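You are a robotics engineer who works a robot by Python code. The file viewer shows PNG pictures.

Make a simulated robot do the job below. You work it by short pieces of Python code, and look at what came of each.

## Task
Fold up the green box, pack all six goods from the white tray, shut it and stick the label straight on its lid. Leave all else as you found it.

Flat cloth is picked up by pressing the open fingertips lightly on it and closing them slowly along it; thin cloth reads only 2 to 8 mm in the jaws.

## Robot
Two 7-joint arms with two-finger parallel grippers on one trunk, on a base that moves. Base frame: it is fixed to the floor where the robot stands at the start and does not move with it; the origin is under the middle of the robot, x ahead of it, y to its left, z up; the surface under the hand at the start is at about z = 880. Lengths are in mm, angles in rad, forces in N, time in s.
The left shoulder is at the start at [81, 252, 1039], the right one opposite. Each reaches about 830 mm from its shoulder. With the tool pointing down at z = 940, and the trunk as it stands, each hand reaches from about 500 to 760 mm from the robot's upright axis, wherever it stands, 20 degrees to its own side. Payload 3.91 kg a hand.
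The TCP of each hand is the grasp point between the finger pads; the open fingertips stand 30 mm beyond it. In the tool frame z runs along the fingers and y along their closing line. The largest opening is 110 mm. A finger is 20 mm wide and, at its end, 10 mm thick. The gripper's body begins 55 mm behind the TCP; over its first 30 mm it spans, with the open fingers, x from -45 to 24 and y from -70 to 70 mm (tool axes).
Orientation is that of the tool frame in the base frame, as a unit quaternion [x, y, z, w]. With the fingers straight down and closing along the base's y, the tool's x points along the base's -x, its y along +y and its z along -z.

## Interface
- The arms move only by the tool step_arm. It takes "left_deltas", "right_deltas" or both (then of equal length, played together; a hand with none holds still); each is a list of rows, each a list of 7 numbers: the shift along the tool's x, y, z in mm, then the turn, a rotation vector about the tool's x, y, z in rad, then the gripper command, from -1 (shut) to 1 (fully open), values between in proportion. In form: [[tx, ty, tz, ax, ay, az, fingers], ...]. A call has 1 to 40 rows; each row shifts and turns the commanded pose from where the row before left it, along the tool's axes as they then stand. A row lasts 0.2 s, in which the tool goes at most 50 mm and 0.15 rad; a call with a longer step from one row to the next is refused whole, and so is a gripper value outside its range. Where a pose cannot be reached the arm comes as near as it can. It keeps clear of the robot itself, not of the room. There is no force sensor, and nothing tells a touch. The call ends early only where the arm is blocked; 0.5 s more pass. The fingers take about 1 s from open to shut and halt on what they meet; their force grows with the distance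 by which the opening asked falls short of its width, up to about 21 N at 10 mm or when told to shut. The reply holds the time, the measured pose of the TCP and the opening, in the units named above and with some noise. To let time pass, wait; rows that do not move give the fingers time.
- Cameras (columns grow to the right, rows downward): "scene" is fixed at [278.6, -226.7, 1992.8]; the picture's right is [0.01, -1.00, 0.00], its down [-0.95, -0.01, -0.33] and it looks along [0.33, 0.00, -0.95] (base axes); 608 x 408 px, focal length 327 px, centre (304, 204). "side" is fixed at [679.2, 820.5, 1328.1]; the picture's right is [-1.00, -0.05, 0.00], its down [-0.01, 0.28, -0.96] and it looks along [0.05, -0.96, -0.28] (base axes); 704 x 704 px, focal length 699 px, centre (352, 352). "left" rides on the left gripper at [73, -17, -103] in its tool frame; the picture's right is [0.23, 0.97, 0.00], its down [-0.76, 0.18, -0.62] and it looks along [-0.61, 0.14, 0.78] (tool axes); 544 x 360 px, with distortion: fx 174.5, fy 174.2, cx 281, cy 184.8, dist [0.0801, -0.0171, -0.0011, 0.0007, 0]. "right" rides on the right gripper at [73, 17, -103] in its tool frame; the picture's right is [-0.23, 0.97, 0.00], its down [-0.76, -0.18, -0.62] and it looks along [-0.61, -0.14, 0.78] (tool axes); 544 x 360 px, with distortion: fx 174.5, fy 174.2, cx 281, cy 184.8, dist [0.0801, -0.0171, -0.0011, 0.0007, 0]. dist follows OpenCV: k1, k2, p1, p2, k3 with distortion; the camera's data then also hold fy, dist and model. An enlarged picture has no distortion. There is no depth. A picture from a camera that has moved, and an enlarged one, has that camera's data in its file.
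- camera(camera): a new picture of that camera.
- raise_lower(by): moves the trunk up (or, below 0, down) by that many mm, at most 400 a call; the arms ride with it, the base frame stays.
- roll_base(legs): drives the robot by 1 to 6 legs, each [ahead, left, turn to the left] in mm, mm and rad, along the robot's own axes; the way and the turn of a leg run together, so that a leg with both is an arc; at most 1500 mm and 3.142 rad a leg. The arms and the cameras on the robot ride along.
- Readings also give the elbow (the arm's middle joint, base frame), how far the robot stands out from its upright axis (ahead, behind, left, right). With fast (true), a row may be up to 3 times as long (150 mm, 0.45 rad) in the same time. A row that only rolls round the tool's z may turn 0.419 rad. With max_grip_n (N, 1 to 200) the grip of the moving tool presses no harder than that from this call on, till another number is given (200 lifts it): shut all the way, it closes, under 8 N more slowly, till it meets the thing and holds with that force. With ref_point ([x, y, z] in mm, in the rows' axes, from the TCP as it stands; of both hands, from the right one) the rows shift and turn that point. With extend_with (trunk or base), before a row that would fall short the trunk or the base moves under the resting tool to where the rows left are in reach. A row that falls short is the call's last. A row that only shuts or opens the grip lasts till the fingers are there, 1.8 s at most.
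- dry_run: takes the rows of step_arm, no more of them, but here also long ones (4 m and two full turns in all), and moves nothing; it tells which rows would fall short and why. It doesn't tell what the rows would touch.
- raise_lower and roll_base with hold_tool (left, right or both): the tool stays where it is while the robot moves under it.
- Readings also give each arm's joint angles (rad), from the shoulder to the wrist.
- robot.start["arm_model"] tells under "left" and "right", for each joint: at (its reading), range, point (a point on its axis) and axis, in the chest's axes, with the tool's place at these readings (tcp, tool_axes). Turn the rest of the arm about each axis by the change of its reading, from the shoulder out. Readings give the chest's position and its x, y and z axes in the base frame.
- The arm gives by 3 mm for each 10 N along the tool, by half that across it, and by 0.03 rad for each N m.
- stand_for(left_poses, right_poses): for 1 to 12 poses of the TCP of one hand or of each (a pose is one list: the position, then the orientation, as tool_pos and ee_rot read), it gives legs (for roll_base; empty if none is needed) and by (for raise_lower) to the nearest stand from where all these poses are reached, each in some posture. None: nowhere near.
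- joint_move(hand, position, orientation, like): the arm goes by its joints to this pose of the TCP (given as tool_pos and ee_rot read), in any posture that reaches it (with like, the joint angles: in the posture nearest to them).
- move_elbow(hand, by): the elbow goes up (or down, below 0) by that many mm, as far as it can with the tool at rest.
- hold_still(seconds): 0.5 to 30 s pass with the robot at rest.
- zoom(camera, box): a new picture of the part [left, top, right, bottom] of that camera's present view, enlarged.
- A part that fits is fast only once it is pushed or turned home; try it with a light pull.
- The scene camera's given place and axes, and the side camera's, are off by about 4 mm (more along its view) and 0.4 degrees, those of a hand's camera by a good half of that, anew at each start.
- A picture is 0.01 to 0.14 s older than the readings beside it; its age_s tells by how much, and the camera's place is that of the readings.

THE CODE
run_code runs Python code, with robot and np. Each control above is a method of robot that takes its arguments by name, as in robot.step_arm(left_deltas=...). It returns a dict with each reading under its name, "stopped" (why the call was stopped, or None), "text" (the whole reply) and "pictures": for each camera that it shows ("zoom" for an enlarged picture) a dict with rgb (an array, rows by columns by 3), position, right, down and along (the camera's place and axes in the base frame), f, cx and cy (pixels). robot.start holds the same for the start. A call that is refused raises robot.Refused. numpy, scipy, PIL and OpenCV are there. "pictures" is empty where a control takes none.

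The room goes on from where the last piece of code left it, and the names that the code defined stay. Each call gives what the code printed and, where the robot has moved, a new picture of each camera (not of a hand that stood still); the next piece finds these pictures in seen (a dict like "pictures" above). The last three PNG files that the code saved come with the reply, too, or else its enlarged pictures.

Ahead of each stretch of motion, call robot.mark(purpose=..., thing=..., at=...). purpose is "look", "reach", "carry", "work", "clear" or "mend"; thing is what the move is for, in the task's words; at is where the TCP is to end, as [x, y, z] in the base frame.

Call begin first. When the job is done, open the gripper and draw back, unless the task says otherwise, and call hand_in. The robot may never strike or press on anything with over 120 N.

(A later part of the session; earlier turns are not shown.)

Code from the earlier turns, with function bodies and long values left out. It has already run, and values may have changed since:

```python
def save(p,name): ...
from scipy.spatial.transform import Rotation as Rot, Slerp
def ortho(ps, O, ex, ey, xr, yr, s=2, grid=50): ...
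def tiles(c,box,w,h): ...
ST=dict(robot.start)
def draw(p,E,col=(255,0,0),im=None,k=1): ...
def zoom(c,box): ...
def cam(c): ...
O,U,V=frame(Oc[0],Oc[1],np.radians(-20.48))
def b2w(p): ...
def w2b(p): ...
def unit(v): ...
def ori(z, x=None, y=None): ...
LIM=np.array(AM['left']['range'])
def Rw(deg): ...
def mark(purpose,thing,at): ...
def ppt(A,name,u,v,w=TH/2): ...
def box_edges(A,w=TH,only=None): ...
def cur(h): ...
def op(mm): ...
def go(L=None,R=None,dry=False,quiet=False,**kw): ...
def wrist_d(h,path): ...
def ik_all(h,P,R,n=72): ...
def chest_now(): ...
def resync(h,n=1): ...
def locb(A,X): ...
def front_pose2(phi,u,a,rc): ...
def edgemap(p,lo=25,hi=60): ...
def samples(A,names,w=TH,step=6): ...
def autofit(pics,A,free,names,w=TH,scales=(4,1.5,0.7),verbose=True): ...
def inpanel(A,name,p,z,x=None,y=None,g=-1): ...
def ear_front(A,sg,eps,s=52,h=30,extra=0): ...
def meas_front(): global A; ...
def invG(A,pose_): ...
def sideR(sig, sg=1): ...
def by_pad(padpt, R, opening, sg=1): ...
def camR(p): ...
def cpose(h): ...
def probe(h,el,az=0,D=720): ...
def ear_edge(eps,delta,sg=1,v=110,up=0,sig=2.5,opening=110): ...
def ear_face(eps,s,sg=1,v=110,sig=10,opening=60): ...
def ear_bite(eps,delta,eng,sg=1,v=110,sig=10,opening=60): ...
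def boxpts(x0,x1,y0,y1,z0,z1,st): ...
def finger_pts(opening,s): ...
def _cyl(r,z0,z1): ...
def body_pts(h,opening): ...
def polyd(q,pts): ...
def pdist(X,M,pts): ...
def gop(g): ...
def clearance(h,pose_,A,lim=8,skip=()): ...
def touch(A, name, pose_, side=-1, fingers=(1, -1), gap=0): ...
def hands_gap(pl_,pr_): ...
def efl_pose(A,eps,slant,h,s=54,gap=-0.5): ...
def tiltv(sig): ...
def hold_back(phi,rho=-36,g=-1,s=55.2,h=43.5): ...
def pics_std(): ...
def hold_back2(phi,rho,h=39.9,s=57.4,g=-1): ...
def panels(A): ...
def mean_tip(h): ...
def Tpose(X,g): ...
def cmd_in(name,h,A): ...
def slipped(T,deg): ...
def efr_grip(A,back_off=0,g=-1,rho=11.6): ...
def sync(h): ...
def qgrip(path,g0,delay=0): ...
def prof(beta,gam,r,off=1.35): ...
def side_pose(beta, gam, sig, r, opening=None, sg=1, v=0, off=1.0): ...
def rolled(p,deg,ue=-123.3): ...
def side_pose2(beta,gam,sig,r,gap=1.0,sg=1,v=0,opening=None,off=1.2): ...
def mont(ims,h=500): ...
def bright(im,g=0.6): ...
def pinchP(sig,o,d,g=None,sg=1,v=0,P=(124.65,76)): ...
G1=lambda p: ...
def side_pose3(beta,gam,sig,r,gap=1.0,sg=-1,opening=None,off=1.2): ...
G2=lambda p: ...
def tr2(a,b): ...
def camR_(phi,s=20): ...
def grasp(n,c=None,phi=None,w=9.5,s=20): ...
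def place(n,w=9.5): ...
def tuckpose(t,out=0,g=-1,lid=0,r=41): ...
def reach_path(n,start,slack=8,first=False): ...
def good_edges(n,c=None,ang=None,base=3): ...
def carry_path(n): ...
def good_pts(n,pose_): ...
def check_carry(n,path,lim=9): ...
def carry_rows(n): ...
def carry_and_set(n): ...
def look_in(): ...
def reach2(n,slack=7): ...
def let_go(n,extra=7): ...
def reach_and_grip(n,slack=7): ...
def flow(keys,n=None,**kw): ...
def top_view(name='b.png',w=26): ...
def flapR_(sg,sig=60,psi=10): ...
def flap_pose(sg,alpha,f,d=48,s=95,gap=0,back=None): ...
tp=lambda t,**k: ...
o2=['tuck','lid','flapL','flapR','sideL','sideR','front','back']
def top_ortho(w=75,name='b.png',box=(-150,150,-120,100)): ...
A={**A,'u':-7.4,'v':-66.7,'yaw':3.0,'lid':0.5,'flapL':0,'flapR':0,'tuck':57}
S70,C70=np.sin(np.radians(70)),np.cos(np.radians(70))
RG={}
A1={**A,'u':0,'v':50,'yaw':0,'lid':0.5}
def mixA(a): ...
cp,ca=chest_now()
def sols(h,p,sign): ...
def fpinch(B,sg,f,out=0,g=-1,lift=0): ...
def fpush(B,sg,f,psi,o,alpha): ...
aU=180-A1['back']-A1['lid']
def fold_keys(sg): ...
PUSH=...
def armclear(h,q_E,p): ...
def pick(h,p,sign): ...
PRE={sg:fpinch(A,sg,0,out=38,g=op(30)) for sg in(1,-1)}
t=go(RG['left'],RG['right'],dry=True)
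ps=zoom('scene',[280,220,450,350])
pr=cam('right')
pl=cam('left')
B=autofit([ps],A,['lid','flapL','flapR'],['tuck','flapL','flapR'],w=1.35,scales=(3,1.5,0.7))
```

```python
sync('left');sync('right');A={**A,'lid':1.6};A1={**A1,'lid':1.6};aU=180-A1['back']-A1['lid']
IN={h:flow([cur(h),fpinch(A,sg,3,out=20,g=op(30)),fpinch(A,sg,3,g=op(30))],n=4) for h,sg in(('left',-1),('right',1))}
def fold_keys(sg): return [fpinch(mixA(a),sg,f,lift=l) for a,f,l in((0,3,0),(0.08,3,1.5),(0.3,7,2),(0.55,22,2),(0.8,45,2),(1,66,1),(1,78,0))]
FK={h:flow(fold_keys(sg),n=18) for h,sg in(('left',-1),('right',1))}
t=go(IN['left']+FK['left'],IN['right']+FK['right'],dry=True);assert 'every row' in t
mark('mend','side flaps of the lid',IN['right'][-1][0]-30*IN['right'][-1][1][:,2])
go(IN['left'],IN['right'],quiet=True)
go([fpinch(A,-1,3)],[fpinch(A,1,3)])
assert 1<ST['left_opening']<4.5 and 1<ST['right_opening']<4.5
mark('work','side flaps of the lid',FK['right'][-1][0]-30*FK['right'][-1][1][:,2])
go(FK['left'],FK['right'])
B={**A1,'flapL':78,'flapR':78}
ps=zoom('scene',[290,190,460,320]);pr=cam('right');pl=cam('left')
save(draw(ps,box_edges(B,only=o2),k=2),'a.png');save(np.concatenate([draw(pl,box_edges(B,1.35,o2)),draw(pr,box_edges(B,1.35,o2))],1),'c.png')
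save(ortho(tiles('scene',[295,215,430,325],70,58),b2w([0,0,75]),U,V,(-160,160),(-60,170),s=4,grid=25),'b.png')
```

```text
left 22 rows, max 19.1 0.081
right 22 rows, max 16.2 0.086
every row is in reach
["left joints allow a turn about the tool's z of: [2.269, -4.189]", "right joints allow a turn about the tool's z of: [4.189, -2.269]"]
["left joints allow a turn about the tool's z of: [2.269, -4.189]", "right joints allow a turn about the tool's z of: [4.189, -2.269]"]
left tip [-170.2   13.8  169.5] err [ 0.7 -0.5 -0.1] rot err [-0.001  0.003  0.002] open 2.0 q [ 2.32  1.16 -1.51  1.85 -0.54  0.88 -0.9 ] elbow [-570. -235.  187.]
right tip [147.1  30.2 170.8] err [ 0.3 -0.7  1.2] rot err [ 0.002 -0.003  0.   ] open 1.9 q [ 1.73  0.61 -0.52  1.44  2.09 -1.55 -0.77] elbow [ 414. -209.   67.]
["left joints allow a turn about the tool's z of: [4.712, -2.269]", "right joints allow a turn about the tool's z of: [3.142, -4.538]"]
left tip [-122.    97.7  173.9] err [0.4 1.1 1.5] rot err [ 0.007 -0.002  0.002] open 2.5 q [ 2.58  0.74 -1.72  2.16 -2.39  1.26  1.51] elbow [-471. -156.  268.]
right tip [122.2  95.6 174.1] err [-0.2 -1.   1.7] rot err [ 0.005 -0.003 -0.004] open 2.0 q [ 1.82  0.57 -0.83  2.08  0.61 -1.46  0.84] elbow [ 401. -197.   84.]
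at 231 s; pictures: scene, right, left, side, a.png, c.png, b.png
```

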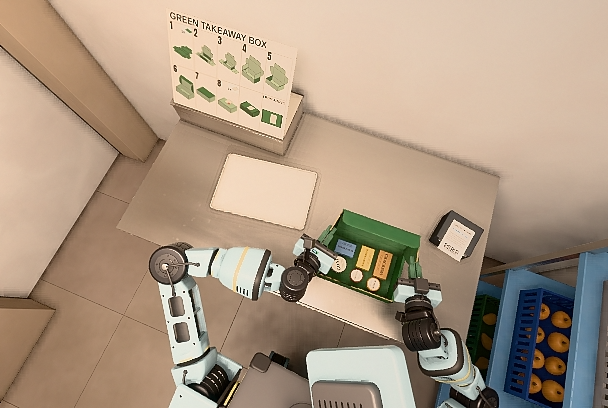

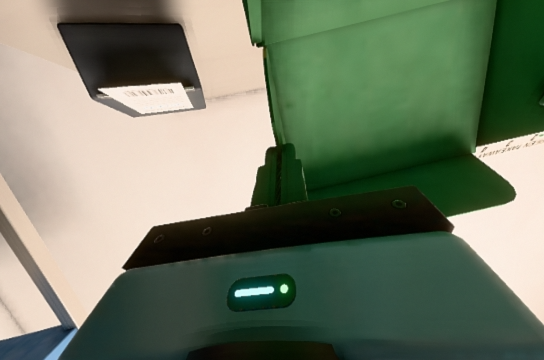

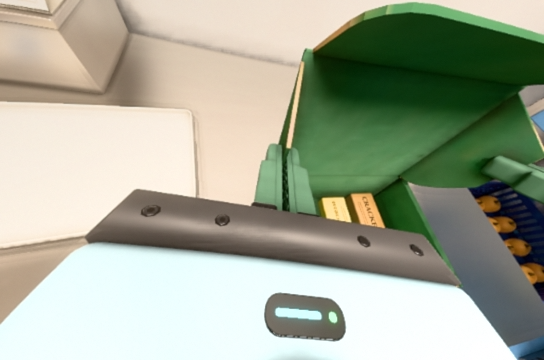

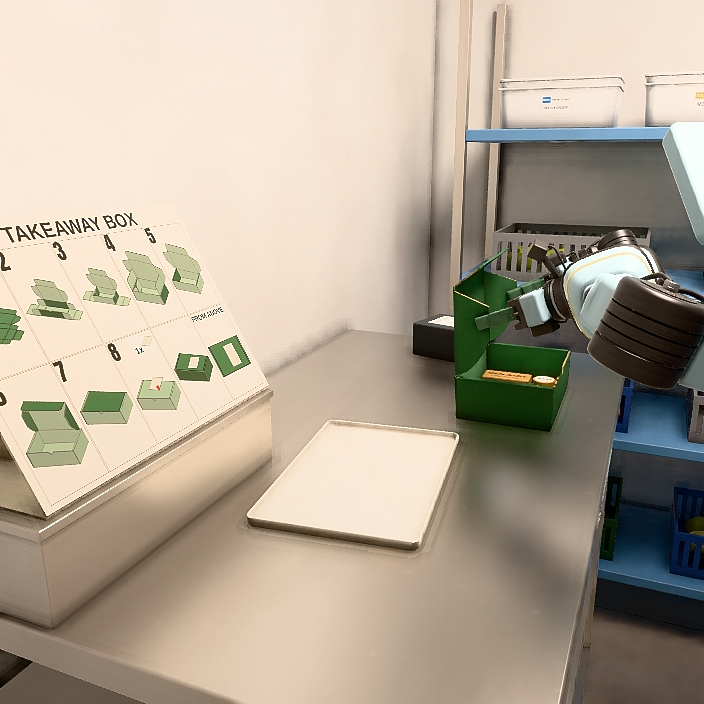

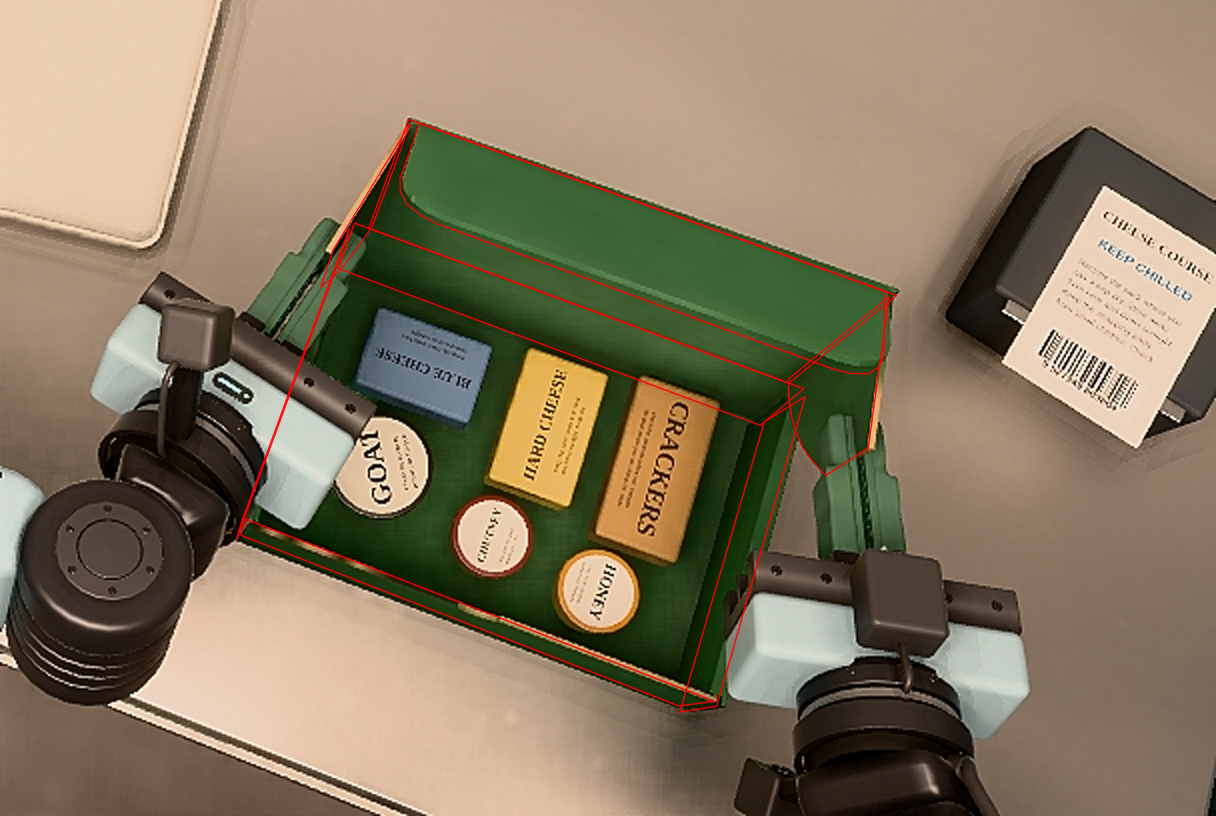

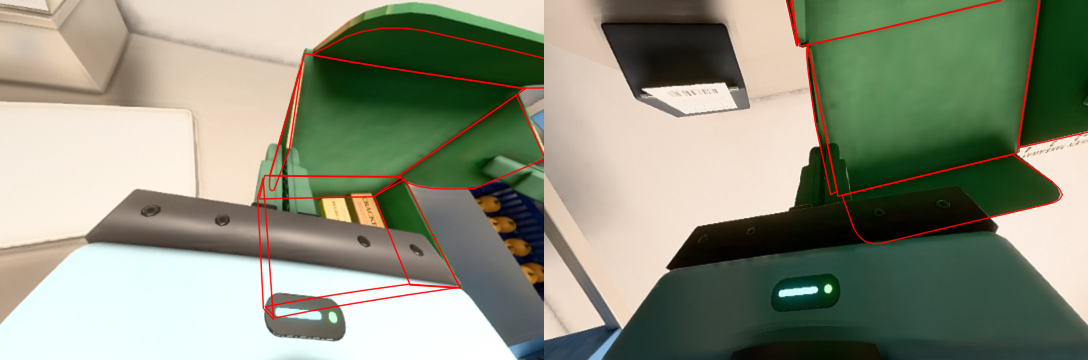

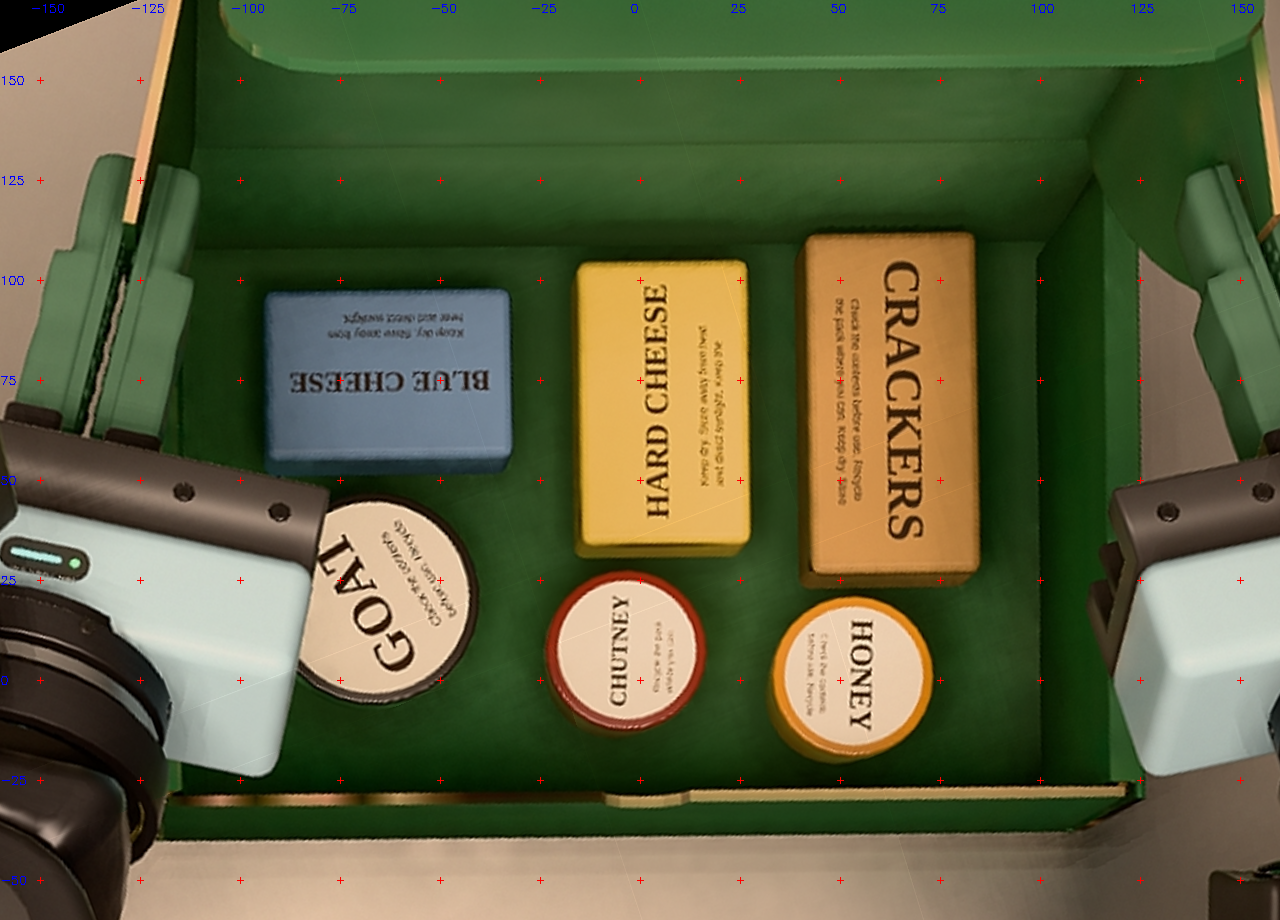

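```python
A={**A1,'u':0.7,'v':50.6,'yaw':0.45,'flapL':78,'flapR':78}
PB={}
for h,sg in(('left',-1),('right',1)):
    st=cur(h);K_=[(st[0],st[1],op(2.7))]+[fpush(A,sg,*k) for k in PUSH[:4]]
    PB[h]=qgrip(flow(K_,n=13),-1)
for p,q in zip(PB['left'],PB['right']): print(p[0].round(0),q[0].round(0),round(gop(p[2]),1))
t=go(PB['left'],PB['right'],dry=True);assert 'every row' in t
mark('work','lid of the box',PB['right'][-1][0]-30*PB['right'][-1][1][:,2])
go(PB['left'],PB['right'])
B={**A,'flapL':93,'flapR':93,'lid':180-A['back']-78}
def look_lid(B,free=None,names=('tuck','flapL','flapR')):
    ps=zoom('scene',[295,195,455,325]);pr=cam('right');pl=cam('left');pd=zoom('side',[420,240,610,450])
    if free: B=autofit([ps,pd],B,free,list(names),w=0.5,scales=(3,1.5,0.7))
    save(draw(ps,box_edges(B,0,only=o2),k=2),'a.png');save(np.concatenate([draw(pl,box_edges(B,0,o2)),draw(pr,box_edges(B,0,o2))],1),'c.png');save(draw(pd,box_edges(B,0,o2)),'b.png');return B
B=look_lid(B)
```

```text
[-121.   97.  173.] [121.  97. 173.] 4.2
[-119.   96.  173.] [119.  97. 173.] 7.6
[-116.   96.  173.] [117.  97. 173.] 12.0
[-113.   95.  173.] [114.  97. 173.] 16.4
[-110.   92.  173.] [111.  95. 173.] 21.0
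[-108.   89.  173.] [109.  91. 173.] 25.5
[-106.   85.  172.] [107.  87. 172.] 30.0
[-103.   81.  172.] [105.  83. 172.] 35.4
[-101.   76.  171.] [103.  78. 171.] 40.8
[-100.   69.  170.] [101.  71. 170.] 46.2
[-100.   59.  167.] [101.  61. 167.] 52.6
[-100.   48.  163.] [101.  50. 163.] 57.6
[-100.   43.  160.] [102.  44. 160.] 57.6
left 13 rows, max 10.5 0.079
right 13 rows, max 10.6 0.08
every row is in reach
["left joints allow a turn about the tool's z of: [2.967, -3.491]", "right joints allow a turn about the tool's z of: [3.316, -2.618]"]
left tip [-100.3   43.3  162. ] err [-0.1  0.5  1.7] rot err [0.004 0.001 0.009] open 58.0 q [ 2.53  1.04 -1.76  2.07 -1.34  0.41  0.06] elbow [-543. -214.  224.]
right tip [102.8  44.3 161. ] err [ 1.  -0.1  0.7] rot err [ 0.005 -0.006 -0.004] open 57.8 q [ 1.66  0.73 -0.63  1.86  1.68 -1.08 -0.24] elbow [ 443. -240.   61.]
at 234 s; pictures: scene, right, left, side, a.png, c.png, b.png
```

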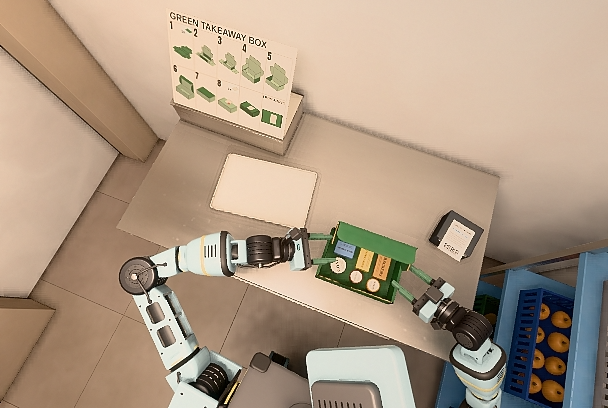

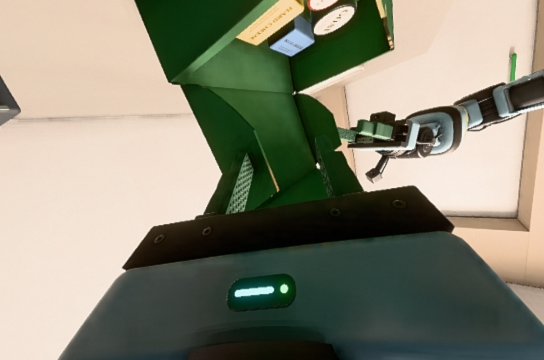

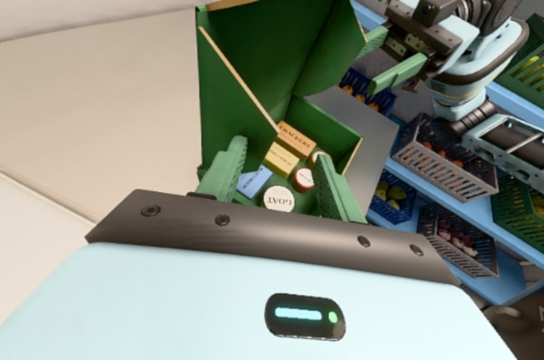

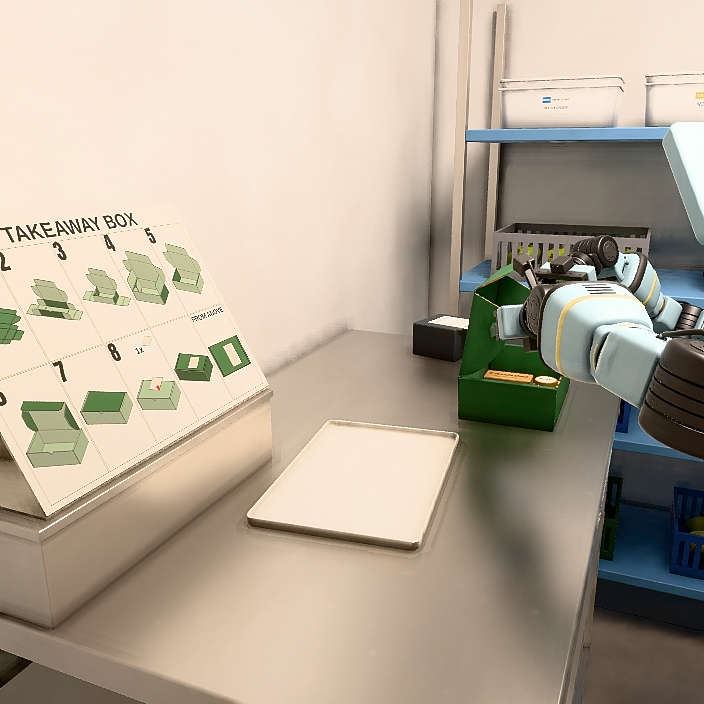

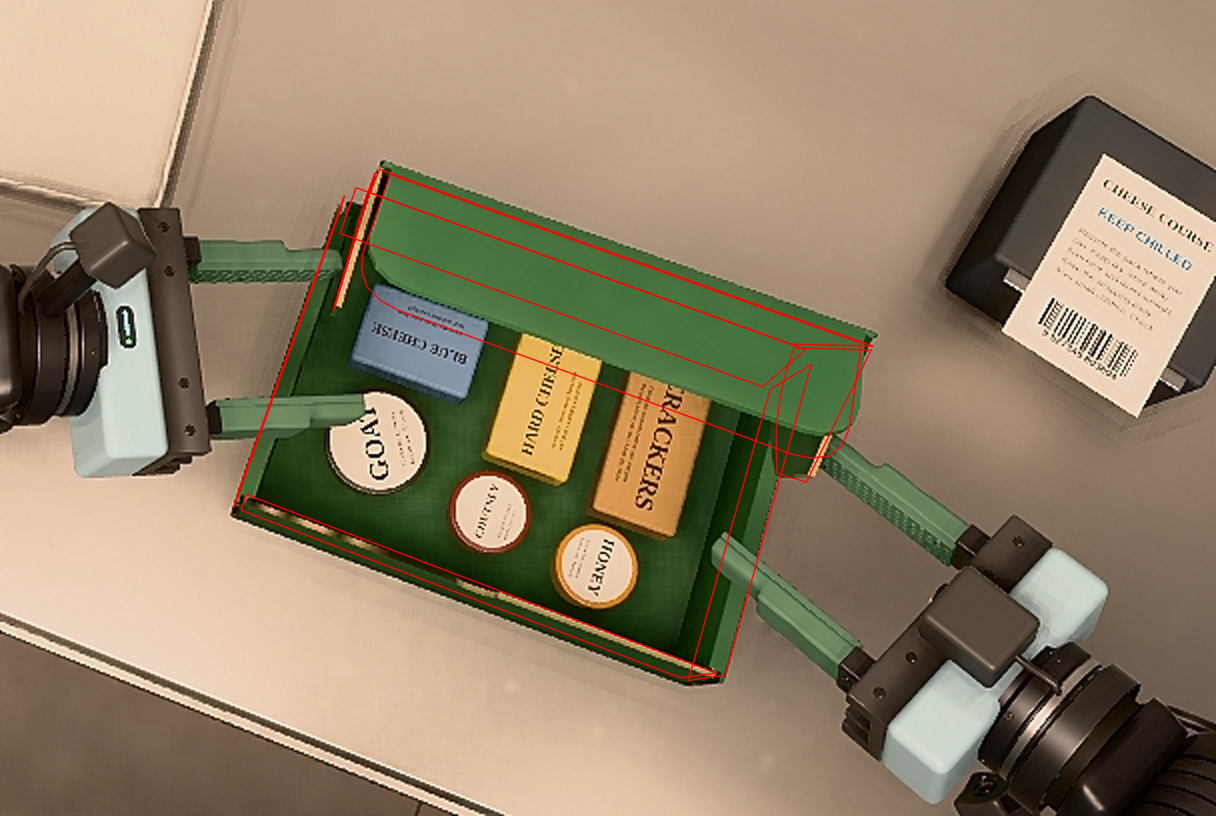

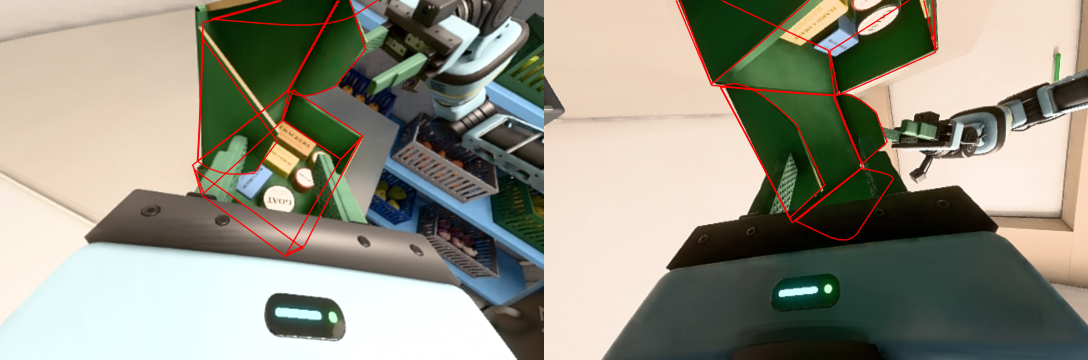

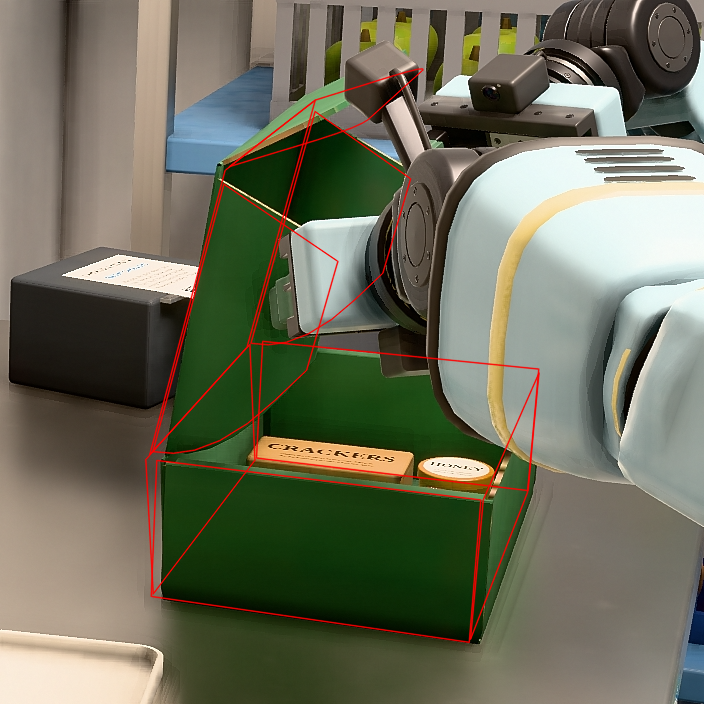

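```python
B={**A,'v':46.5,'back':89,'lid':10,'flapL':92,'flapR':92,'tuck':53}
B=look_lid(B,['v','back','lid','tuck'],('tuck','flapL','flapR','sideL','front'))
for h,sg in(('left',-1),('right',1)):
    t,R=mean_tip(h);o=ST[h+'_opening'];C=t+10*R[:,0]*np.sign(R[2,0])+o/2*R[:,1]*np.sign(R[:,1]@[sg,1,0])
    M=panels(B)['flapR' if sg>0 else 'flapL'][0];L_=(C-M[:3,3])@M[:3,:3];print(h,'d,s,off',abs(L_[0])-112.7,L_[1]-152,L_[2],(t-cur(h)[0]).round(1))
```

```text
{'v': 46.0, 'back': 86.9, 'lid': 10.3, 'tuck': 56.4} inliers 0.47
left d,s,off 44.79594052735878 101.31934014918855 0.39099655517357496 [-0.8  0.4  1.1]
right d,s,off 45.14982471115077 100.22274783452266 -0.012083871737215268 [ 1.3  0.3 -0.1]
at 234 s; pictures: a.png, c.png, b.png
```

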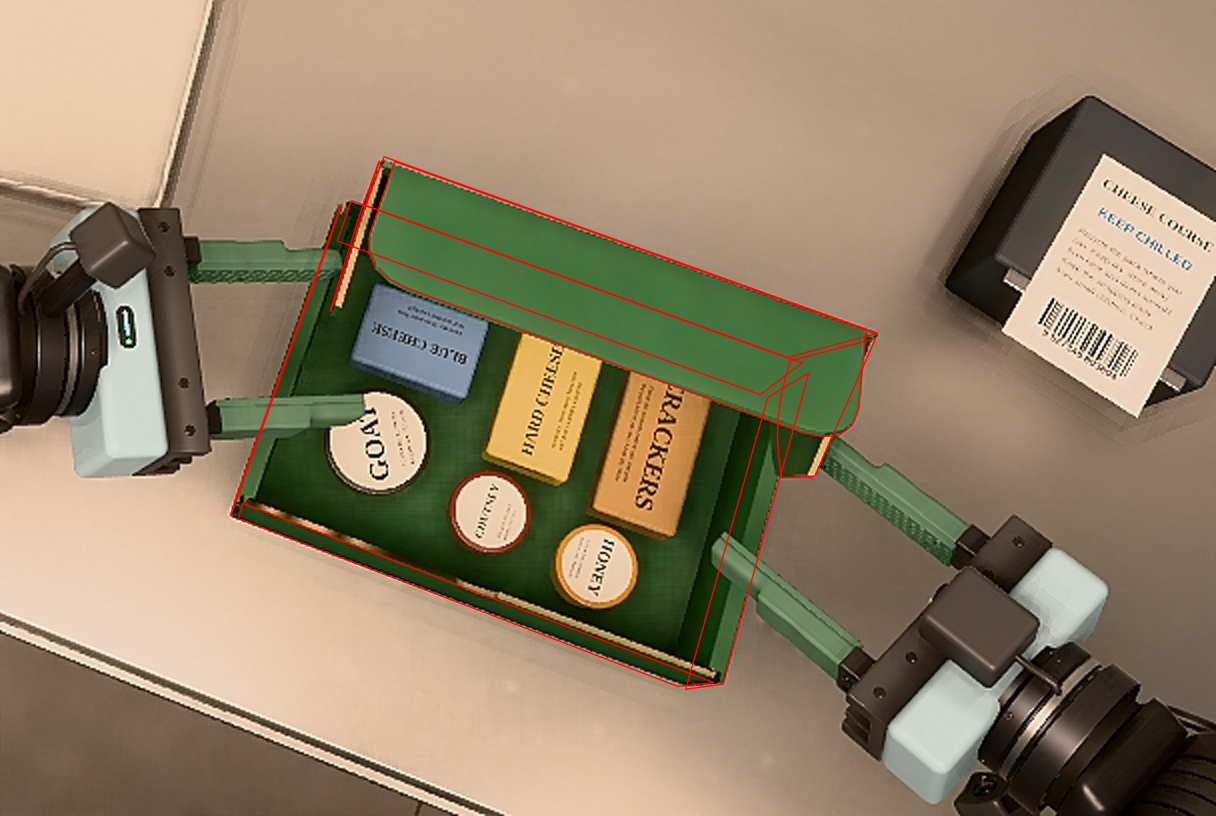

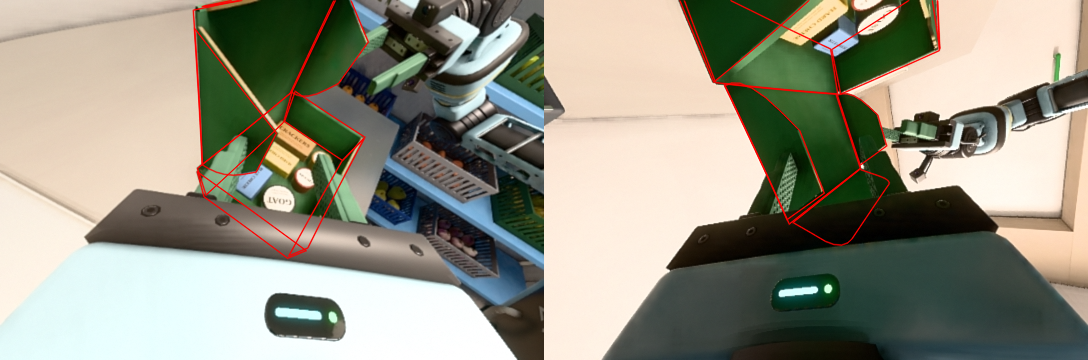

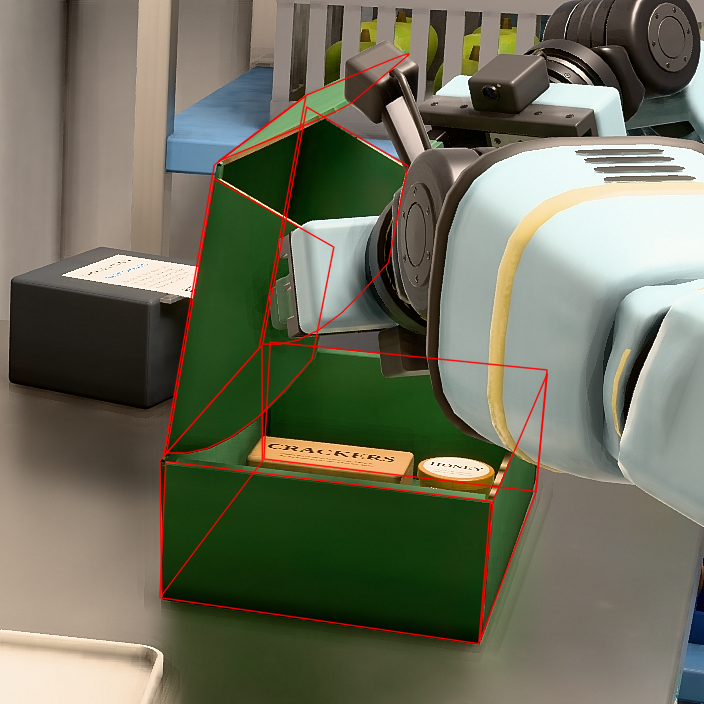

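```python
A=dict(B)
def arc_rows(h,sg,a0,a1,n,B,ease=(True,True)):
    t,R,g=cur(h);o=ST[h+'_opening'];C=t+10*R[:,0]*np.sign(R[2,0])+o/2*R[:,1]*np.sign(R[:,1]@[sg,1,0])
    M0=panels({**B,'lid':180-B['back']-a0})['lid'][0];c=np.linalg.inv(M0)@np.r_[C,1];K_=[]
    for a in np.linspace(a0,a1,7): K_.append(((panels({**B,'lid':180-B['back']-a})['lid'][0]@c)[:3]-C+t,R,g))
    return flow(K_,n=n,ease=ease)
a0=180-A['back']-A['lid']
PL=arc_rows('left',-1,a0,58,7,A);PR=arc_rows('right',1,a0,58,7,A)
print(PL[-1][0].round(0),PR[-1][0].round(0))
mark('work','lid of the box',PR[-1][0]-30*PR[-1][1][:,2])
go(PL,PR)
B=look_lid({**A,'lid':180-A['back']-58},['v','back','lid'],('tuck','lid','flapL','flapR','sideL','front'))
def contacts(B):
    for h,sg in(('left',-1),('right',1)):
        t,R=mean_tip(h);o=ST[h+'_opening'];C=t+10*R[:,0]*np.sign(R[2,0])+o/2*R[:,1]*np.sign(R[:,1]@[sg,1,0])
        M=panels(B)['flapR' if sg>0 else 'flapL'][0];L_=(C-M[:3,3])@M[:3,:3];print(h,'d,s,off',np.round([abs(L_[0])-112.7,L_[1]-152,L_[2]],1),(t-cur(h)[0]).round(1))
contacts(B)
```

```text
[-100.    9.  127.] [102.  10. 127.]
["left joints allow a turn about the tool's z of: [3.316, -2.618]", "right joints allow a turn about the tool's z of: [3.316, -2.793]"]
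left tip [-100.3    7.8  126.8] err [-0.3 -1.1 -0.7] rot err [0.003 0.002 0.008] open 57.6 q [ 2.58  1.09 -1.89  2.22 -1.6   0.32  0.29] elbow [-556. -228.  223.]
right tip [102.5  10.7 128.1] err [0.4 0.3 0.6] rot err [ 0.003 -0.008 -0.004] open 57.8 q [ 1.55  0.82 -0.61  2.01  1.66 -1.01 -0.21] elbow [ 465. -270.   42.]
{'v': 42.4, 'back': 90.0, 'lid': 22.6} inliers 0.22
left d,s,off [55.3 87.7  0.9] [-0.1 -0.6 -1.2]
right d,s,off [53.5 88.2 -0.1] [ 1.   0.7 -0.1]
at 236 s; pictures: scene, right, left, side, a.png, c.png, b.png
```

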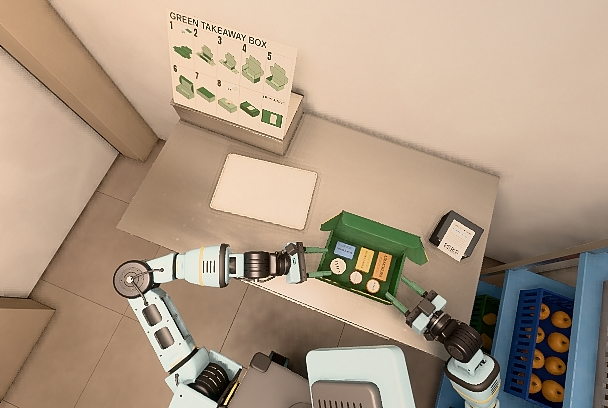

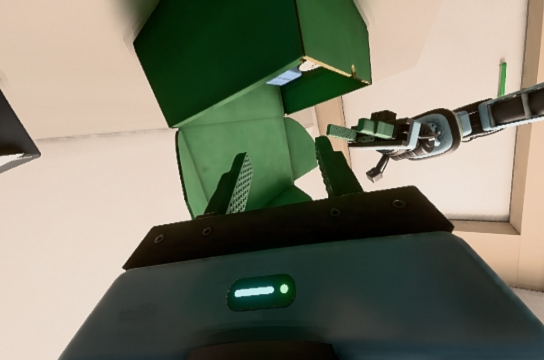

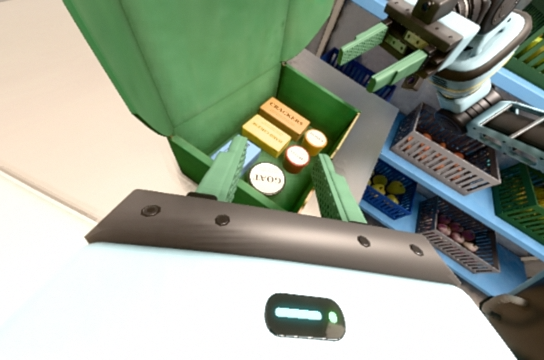

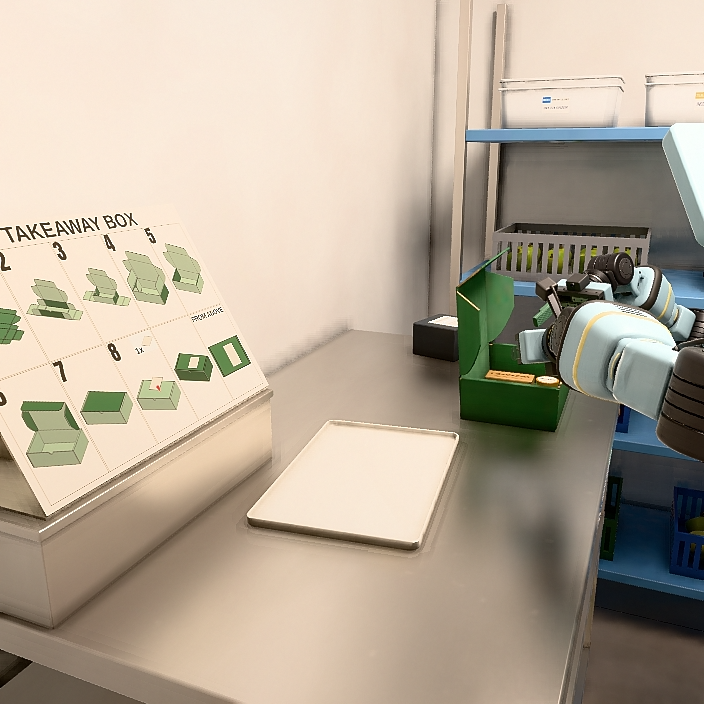

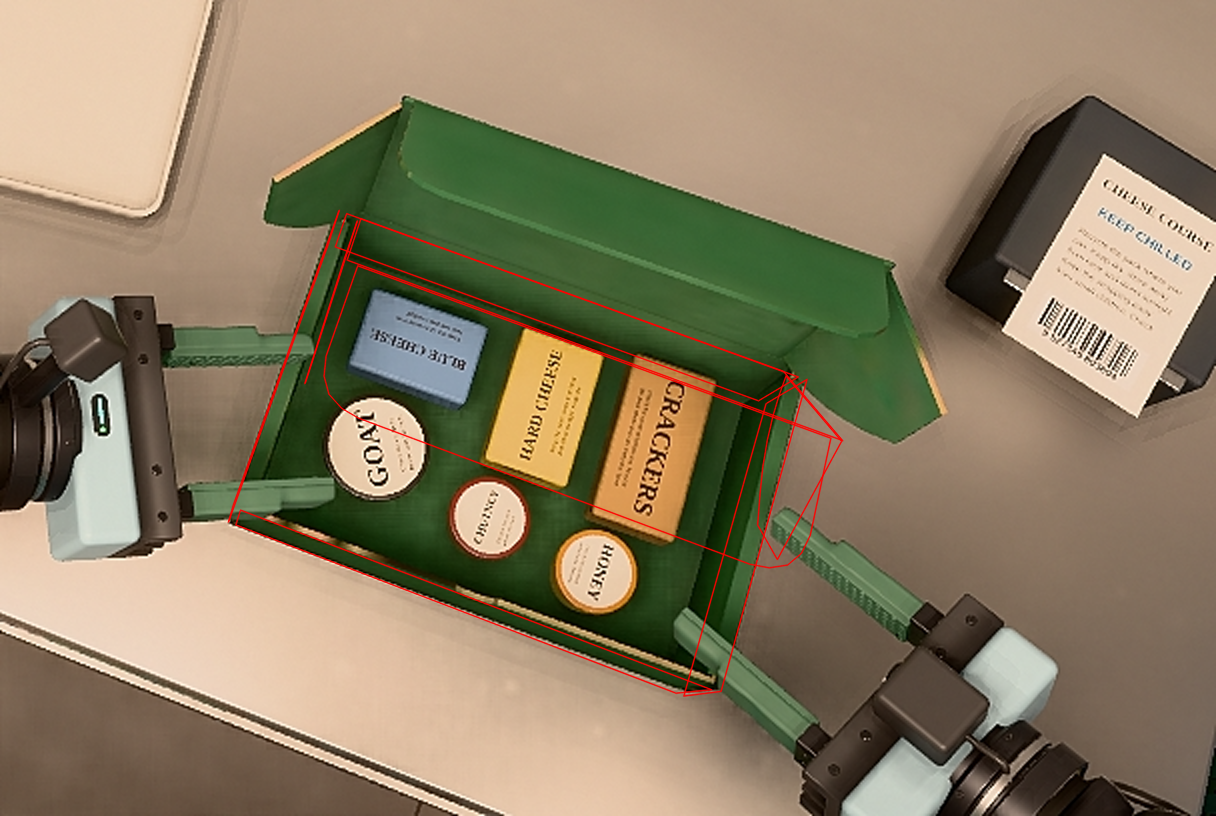

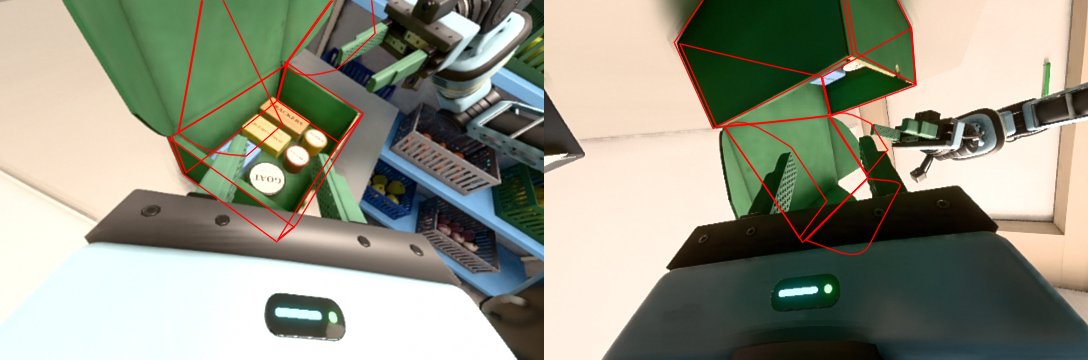

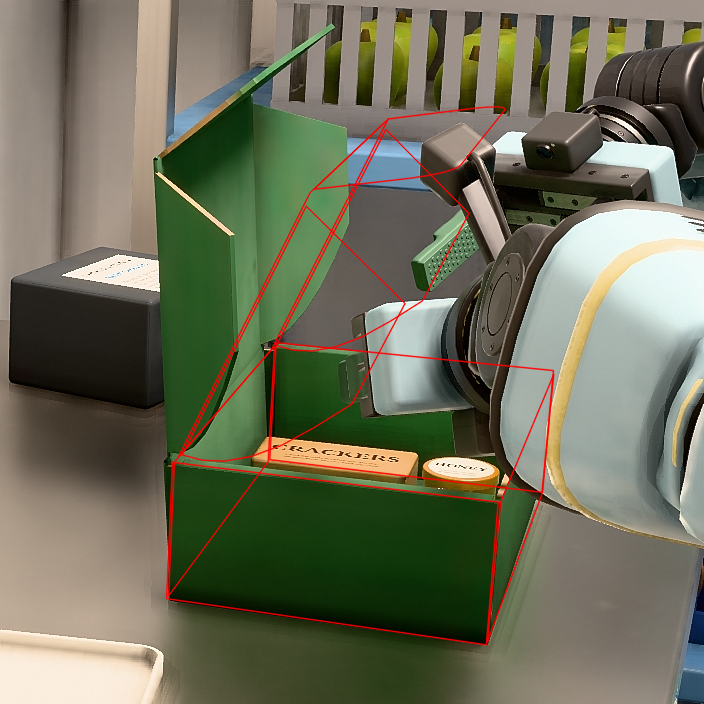

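```python
B={**A,'v':42.4,'back':85,'lid':3,'flapL':47,'flapR':47,'tuck':56.5}
B=look_lid(B,['v','back','lid','flapL','flapR','yaw'],('tuck','flapL','flapR','sideL','front'))
save(ortho(tiles('scene',[295,215,430,325],70,58),b2w([0,0,75]),U,V,(-160,160),(-60,170),s=3,grid=25),'c.png')
```

```text
{'v': 42.8, 'back': 85.4, 'lid': -0.8, 'flapL': 49.7, 'flapR': 49.0, 'yaw': 1.0} inliers 0.61
at 236 s; pictures: a.png, b.png, c.png
```

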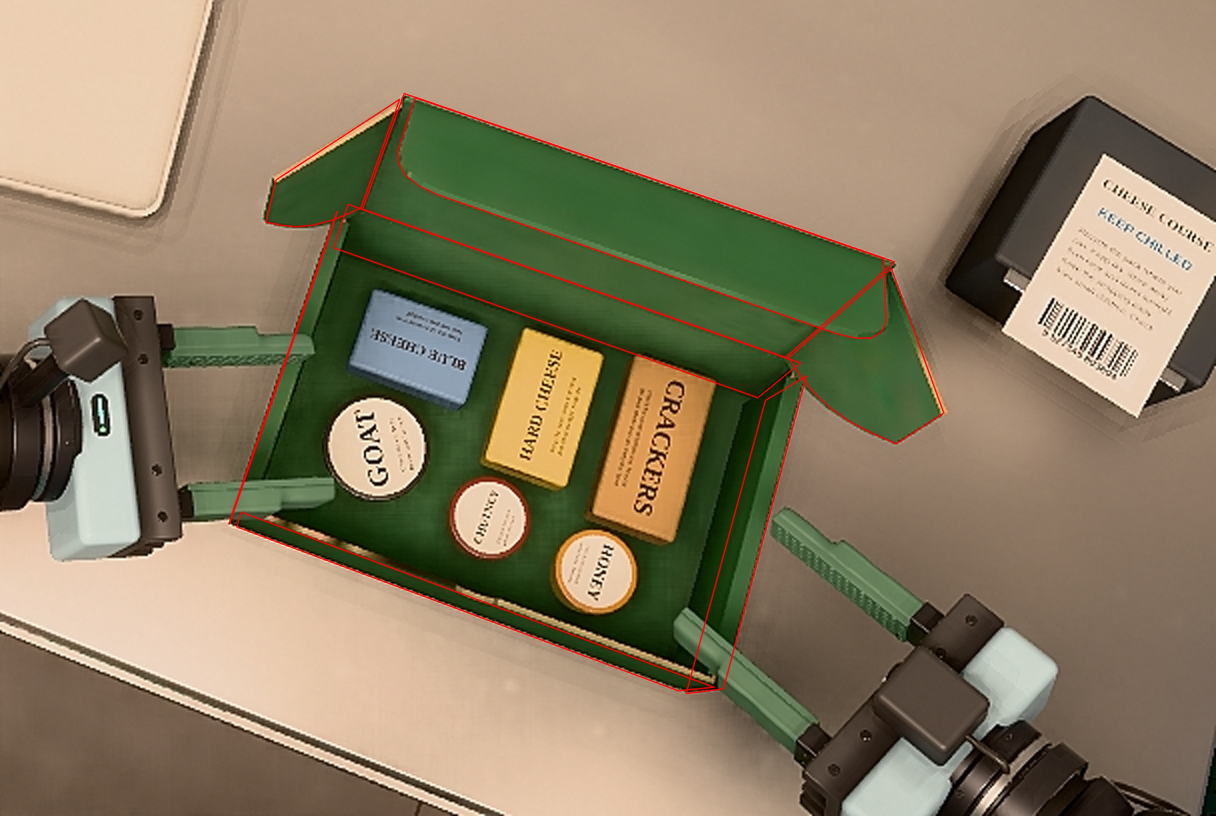

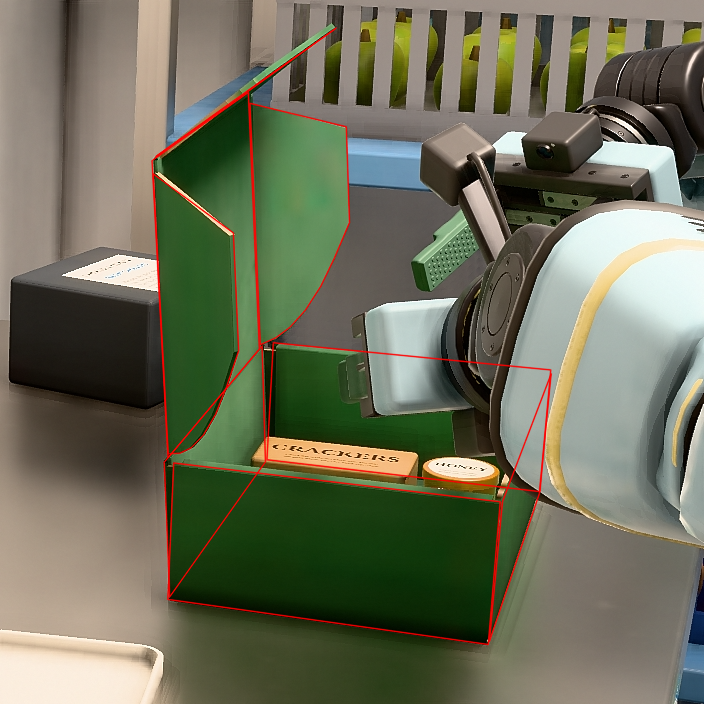

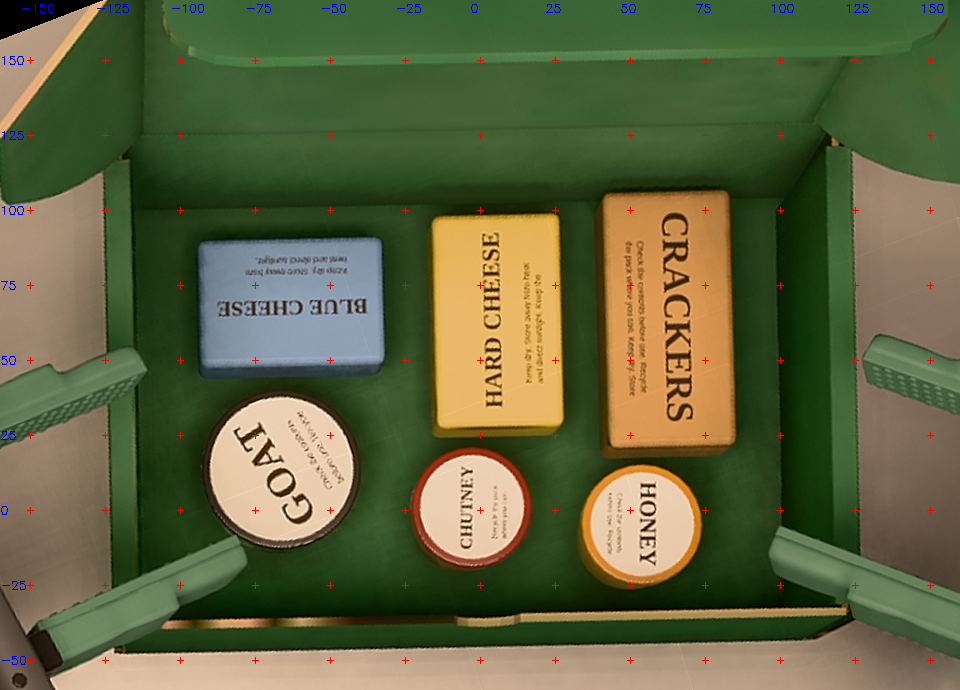

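```python
A={**B,'lid':-0.3,'u':0.7};S42,C42=np.sin(np.radians(42)),np.cos(np.radians(42))
def fp2(B,sg,f,alpha=None,out=0,g=-1,dv=0,lift=0):
    n='flapR' if sg>0 else 'flapL';z=np.array([-sg*S42,-C42,0]);x=np.array([-sg*C42,S42,0])
    Bb={**B,n:f,'v':B['v']+dv}
    if alpha is not None: Bb['lid']=180-B['back']-alpha
    p=inpanel(Bb,n,np.array([sg*(112.7+39),152+90,1.35])-out*z,z,x=-sg*x,g=g);return p[0]+[0,0,lift],p[1],p[2]
SEQ=[(49.5,None,0),(72,None,0),(92.5,90,5),(92.5,78,12),(92.5,63,22),(92.5,48,30)]
for h,sg in(('left',-1),('right',1)):
    for f,al,dv in SEQ:
        k=fp2(A,sg,f,al,dv=dv);Bb={**A,'flapL':f,'flapR':f,'v':A['v']+dv,'lid':A['lid'] if al is None else 180-A['back']-al}
        print(h,k[0].round(0),pick(h,k,sg<0),{a:b for a,b in clearance(h,k,Bb,lim=35).items() if 'flap' not in a and 'lid' not in a})
def straddle(B,alpha,t,rho=122,r=40,u=-10,gap=0):
    Bb={**B,'lid':180-B['back']-alpha,'tuck':t};P1=ppt(Bb,'lid',u,152+rho,-gap);P2=ppt(Bb,'tuck',u,306.5+r,-gap)
    y=unit(P1-P2);ex=Rw(B['yaw'])@[1,0,0];z=np.cross(ex,y);z*=-np.sign(z[2])
    return (P1+P2)/2,ori(z,x=ex),op(np.linalg.norm(P1-P2))
A2={**A,'v':A['v']+30,'flapL':89,'flapR':89}
for al,t in((48,57),(46,80),(42,106),(30,106),(20,106)):
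    k=straddle(A2,al,t);print('straddle',k[0].round(0),k[1][:,2].round(2),round(gop(k[2])),wrist_d('right',[k]),pick('right',k,False),clearance('right',k,{**A2,'lid':180-A2['back']-al,'tuck':t},lim=8))
```

```text
left [-138.  103.  166.] (np.float64(0.59), array([ 2.24,  0.73, -1.13,  1.73, -1.65,  1.42,  0.43]), array([-465., -137.,  194.]), 132) {}
left [-125.   96.  167.] (np.float64(0.48), array([ 2.39,  0.64, -1.31,  1.8 , -1.82,  1.52,  0.95]), array([-439., -129.,  231.]), 169) {}
left [-111.   92.  164.] (np.float64(0.37), array([ 2.52,  0.51, -1.5 ,  1.82, -1.93,  1.64,  1.42]), array([-398., -122.,  269.]), 207) {'body:tuck': 28.2}
left [-111.   81.  154.] (np.float64(0.39), array([ 2.53,  0.54, -1.59,  2.02, -2.15,  1.62,  1.6 ]), array([-408., -126.,  268.]), 206) {'body:tuck': 28.2}
left [-110.   72.  137.] (np.float64(0.32), array([ 2.52,  0.53, -1.76,  2.2 , -2.49,  1.67,  1.82]), array([-405., -123.,  262.]), 154) {'body:tuck': 28.2}
left [-110.   66.  115.] (np.float64(0.25), array([ 1.11,  0.  , -0.62,  2.27,  2.54,  1.5 ,  0.52]), array([-255., -231., -117.]), 2) {'f+:sideL': 31.5, 'f+:spL': 29.0, 'f+:inL': 30.0, 'f-:front': 34.9, 'f-:sideL': 29.2, 'f-:spL': 27.8, 'f-:inL': 29.2, 'body:front': 13.1, 'body:tuck': 28.2, 'body:efL': 15.7, 'body:sideL': 14.1, 'body:spL': 17.5, 'body:inL': 17.7}
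right [138. 108. 166.] (np.float64(0.58), array([ 2.2 ,  0.61, -1.07,  1.51,  1.55, -1.43,  0.12]), array([ 409., -190.,  184.]), 134) {}
right [124. 100. 167.] (np.float64(0.51), array([ 2.27,  0.58, -1.17,  1.67,  1.33, -1.49,  0.66]), array([ 397., -185.,  205.]), 151) {'body:tuck': 19.4}
right [111.  96. 164.] (np.float64(0.45), array([ 2.41,  0.5 , -1.38,  1.75,  1.16, -1.56,  1.16]), array([ 374., -179.,  240.]), 183) {'body:tuck': 8.7}
right [111.  85. 154.] (np.float64(0.48), array([ 2.34,  0.57, -1.39,  1.98,  0.91, -1.53,  1.31]), array([ 395., -186.,  217.]), 163) {'body:tuck': 8.7}
right [112.  76. 137.] (np.float64(0.34), array([ 2.06,  0.6 , -1.28,  2.17,  0.44, -1.59,  1.34]), array([ 403., -185.,  140.]), 91) {'body:tuck': 8.7}
right [112.  70. 115.] (np.float64(0.26), array([ 1.28,  0.29, -0.7 ,  2.25, -0.25, -1.44,  0.74]), array([ 310., -243.,  -76.]), 13) {'f+:sideR': 31.5, 'f+:spR': 29.0, 'f+:inR': 30.0, 'f-:front': 34.9, 'f-:sideR': 29.2, 'f-:spR': 27.8, 'f-:inR': 29.2, 'body:front': 27.5, 'body:tuck': 8.7, 'body:efR': 29.9, 'body:sideR': 26.6, 'body:spR': 27.4, 'body:inR': 28.5, 'body:table': 30.7}
straddle [ -9.  46. 175.] [ 0.   -0.28 -0.96] 65 [652.] NONE {'f+:tuck': 0.0, 'f-:lid': 0.0}
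straddle [ -9.  45. 163.] [ 0.   -0.02 -1.  ] 57 [600.] (np.float64(0.24), array([ 2.66, -0.03, -1.72,  0.91,  2.08, -1.77, -0.72]), array([ 201., -165.,  314.]), 254) {'f+:tuck': -0.0, 'f-:lid': 0.0}
straddle [ -9.  46. 149.] [-0.01  0.32 -0.95] 46 [529.] (np.float64(0.38), array([ 2.56,  0.15, -1.5 ,  1.39,  1.64, -1.63, -0.42]), array([ 262., -157.,  290.]), 230) {'f+:tuck': -0.0, 'f-:lid': 0.0}
straddle [ -9.  33. 125.] [-0.01  0.51 -0.86] 46 [468.] (np.float64(0.44), array([ 2.5 ,  0.23, -1.5 ,  1.7 ,  1.4 , -1.57, -0.21]), array([ 289., -156.,  273.]), 213) {'f+:tuck': -0.0, 'f-:lid': 0.0}
straddle [ -8.  26. 102.] [-0.01  0.65 -0.76] 46 [423.] (np.float64(0.45), array([ 2.45,  0.27, -1.54,  1.89,  1.17, -1.56, -0.04]), array([ 300., -153.,  256.]), 195) {'f+:tuck': -0.0, 'f-:lid': 0.0}
at 236 s; pictures: none, as the robot has not moved
```

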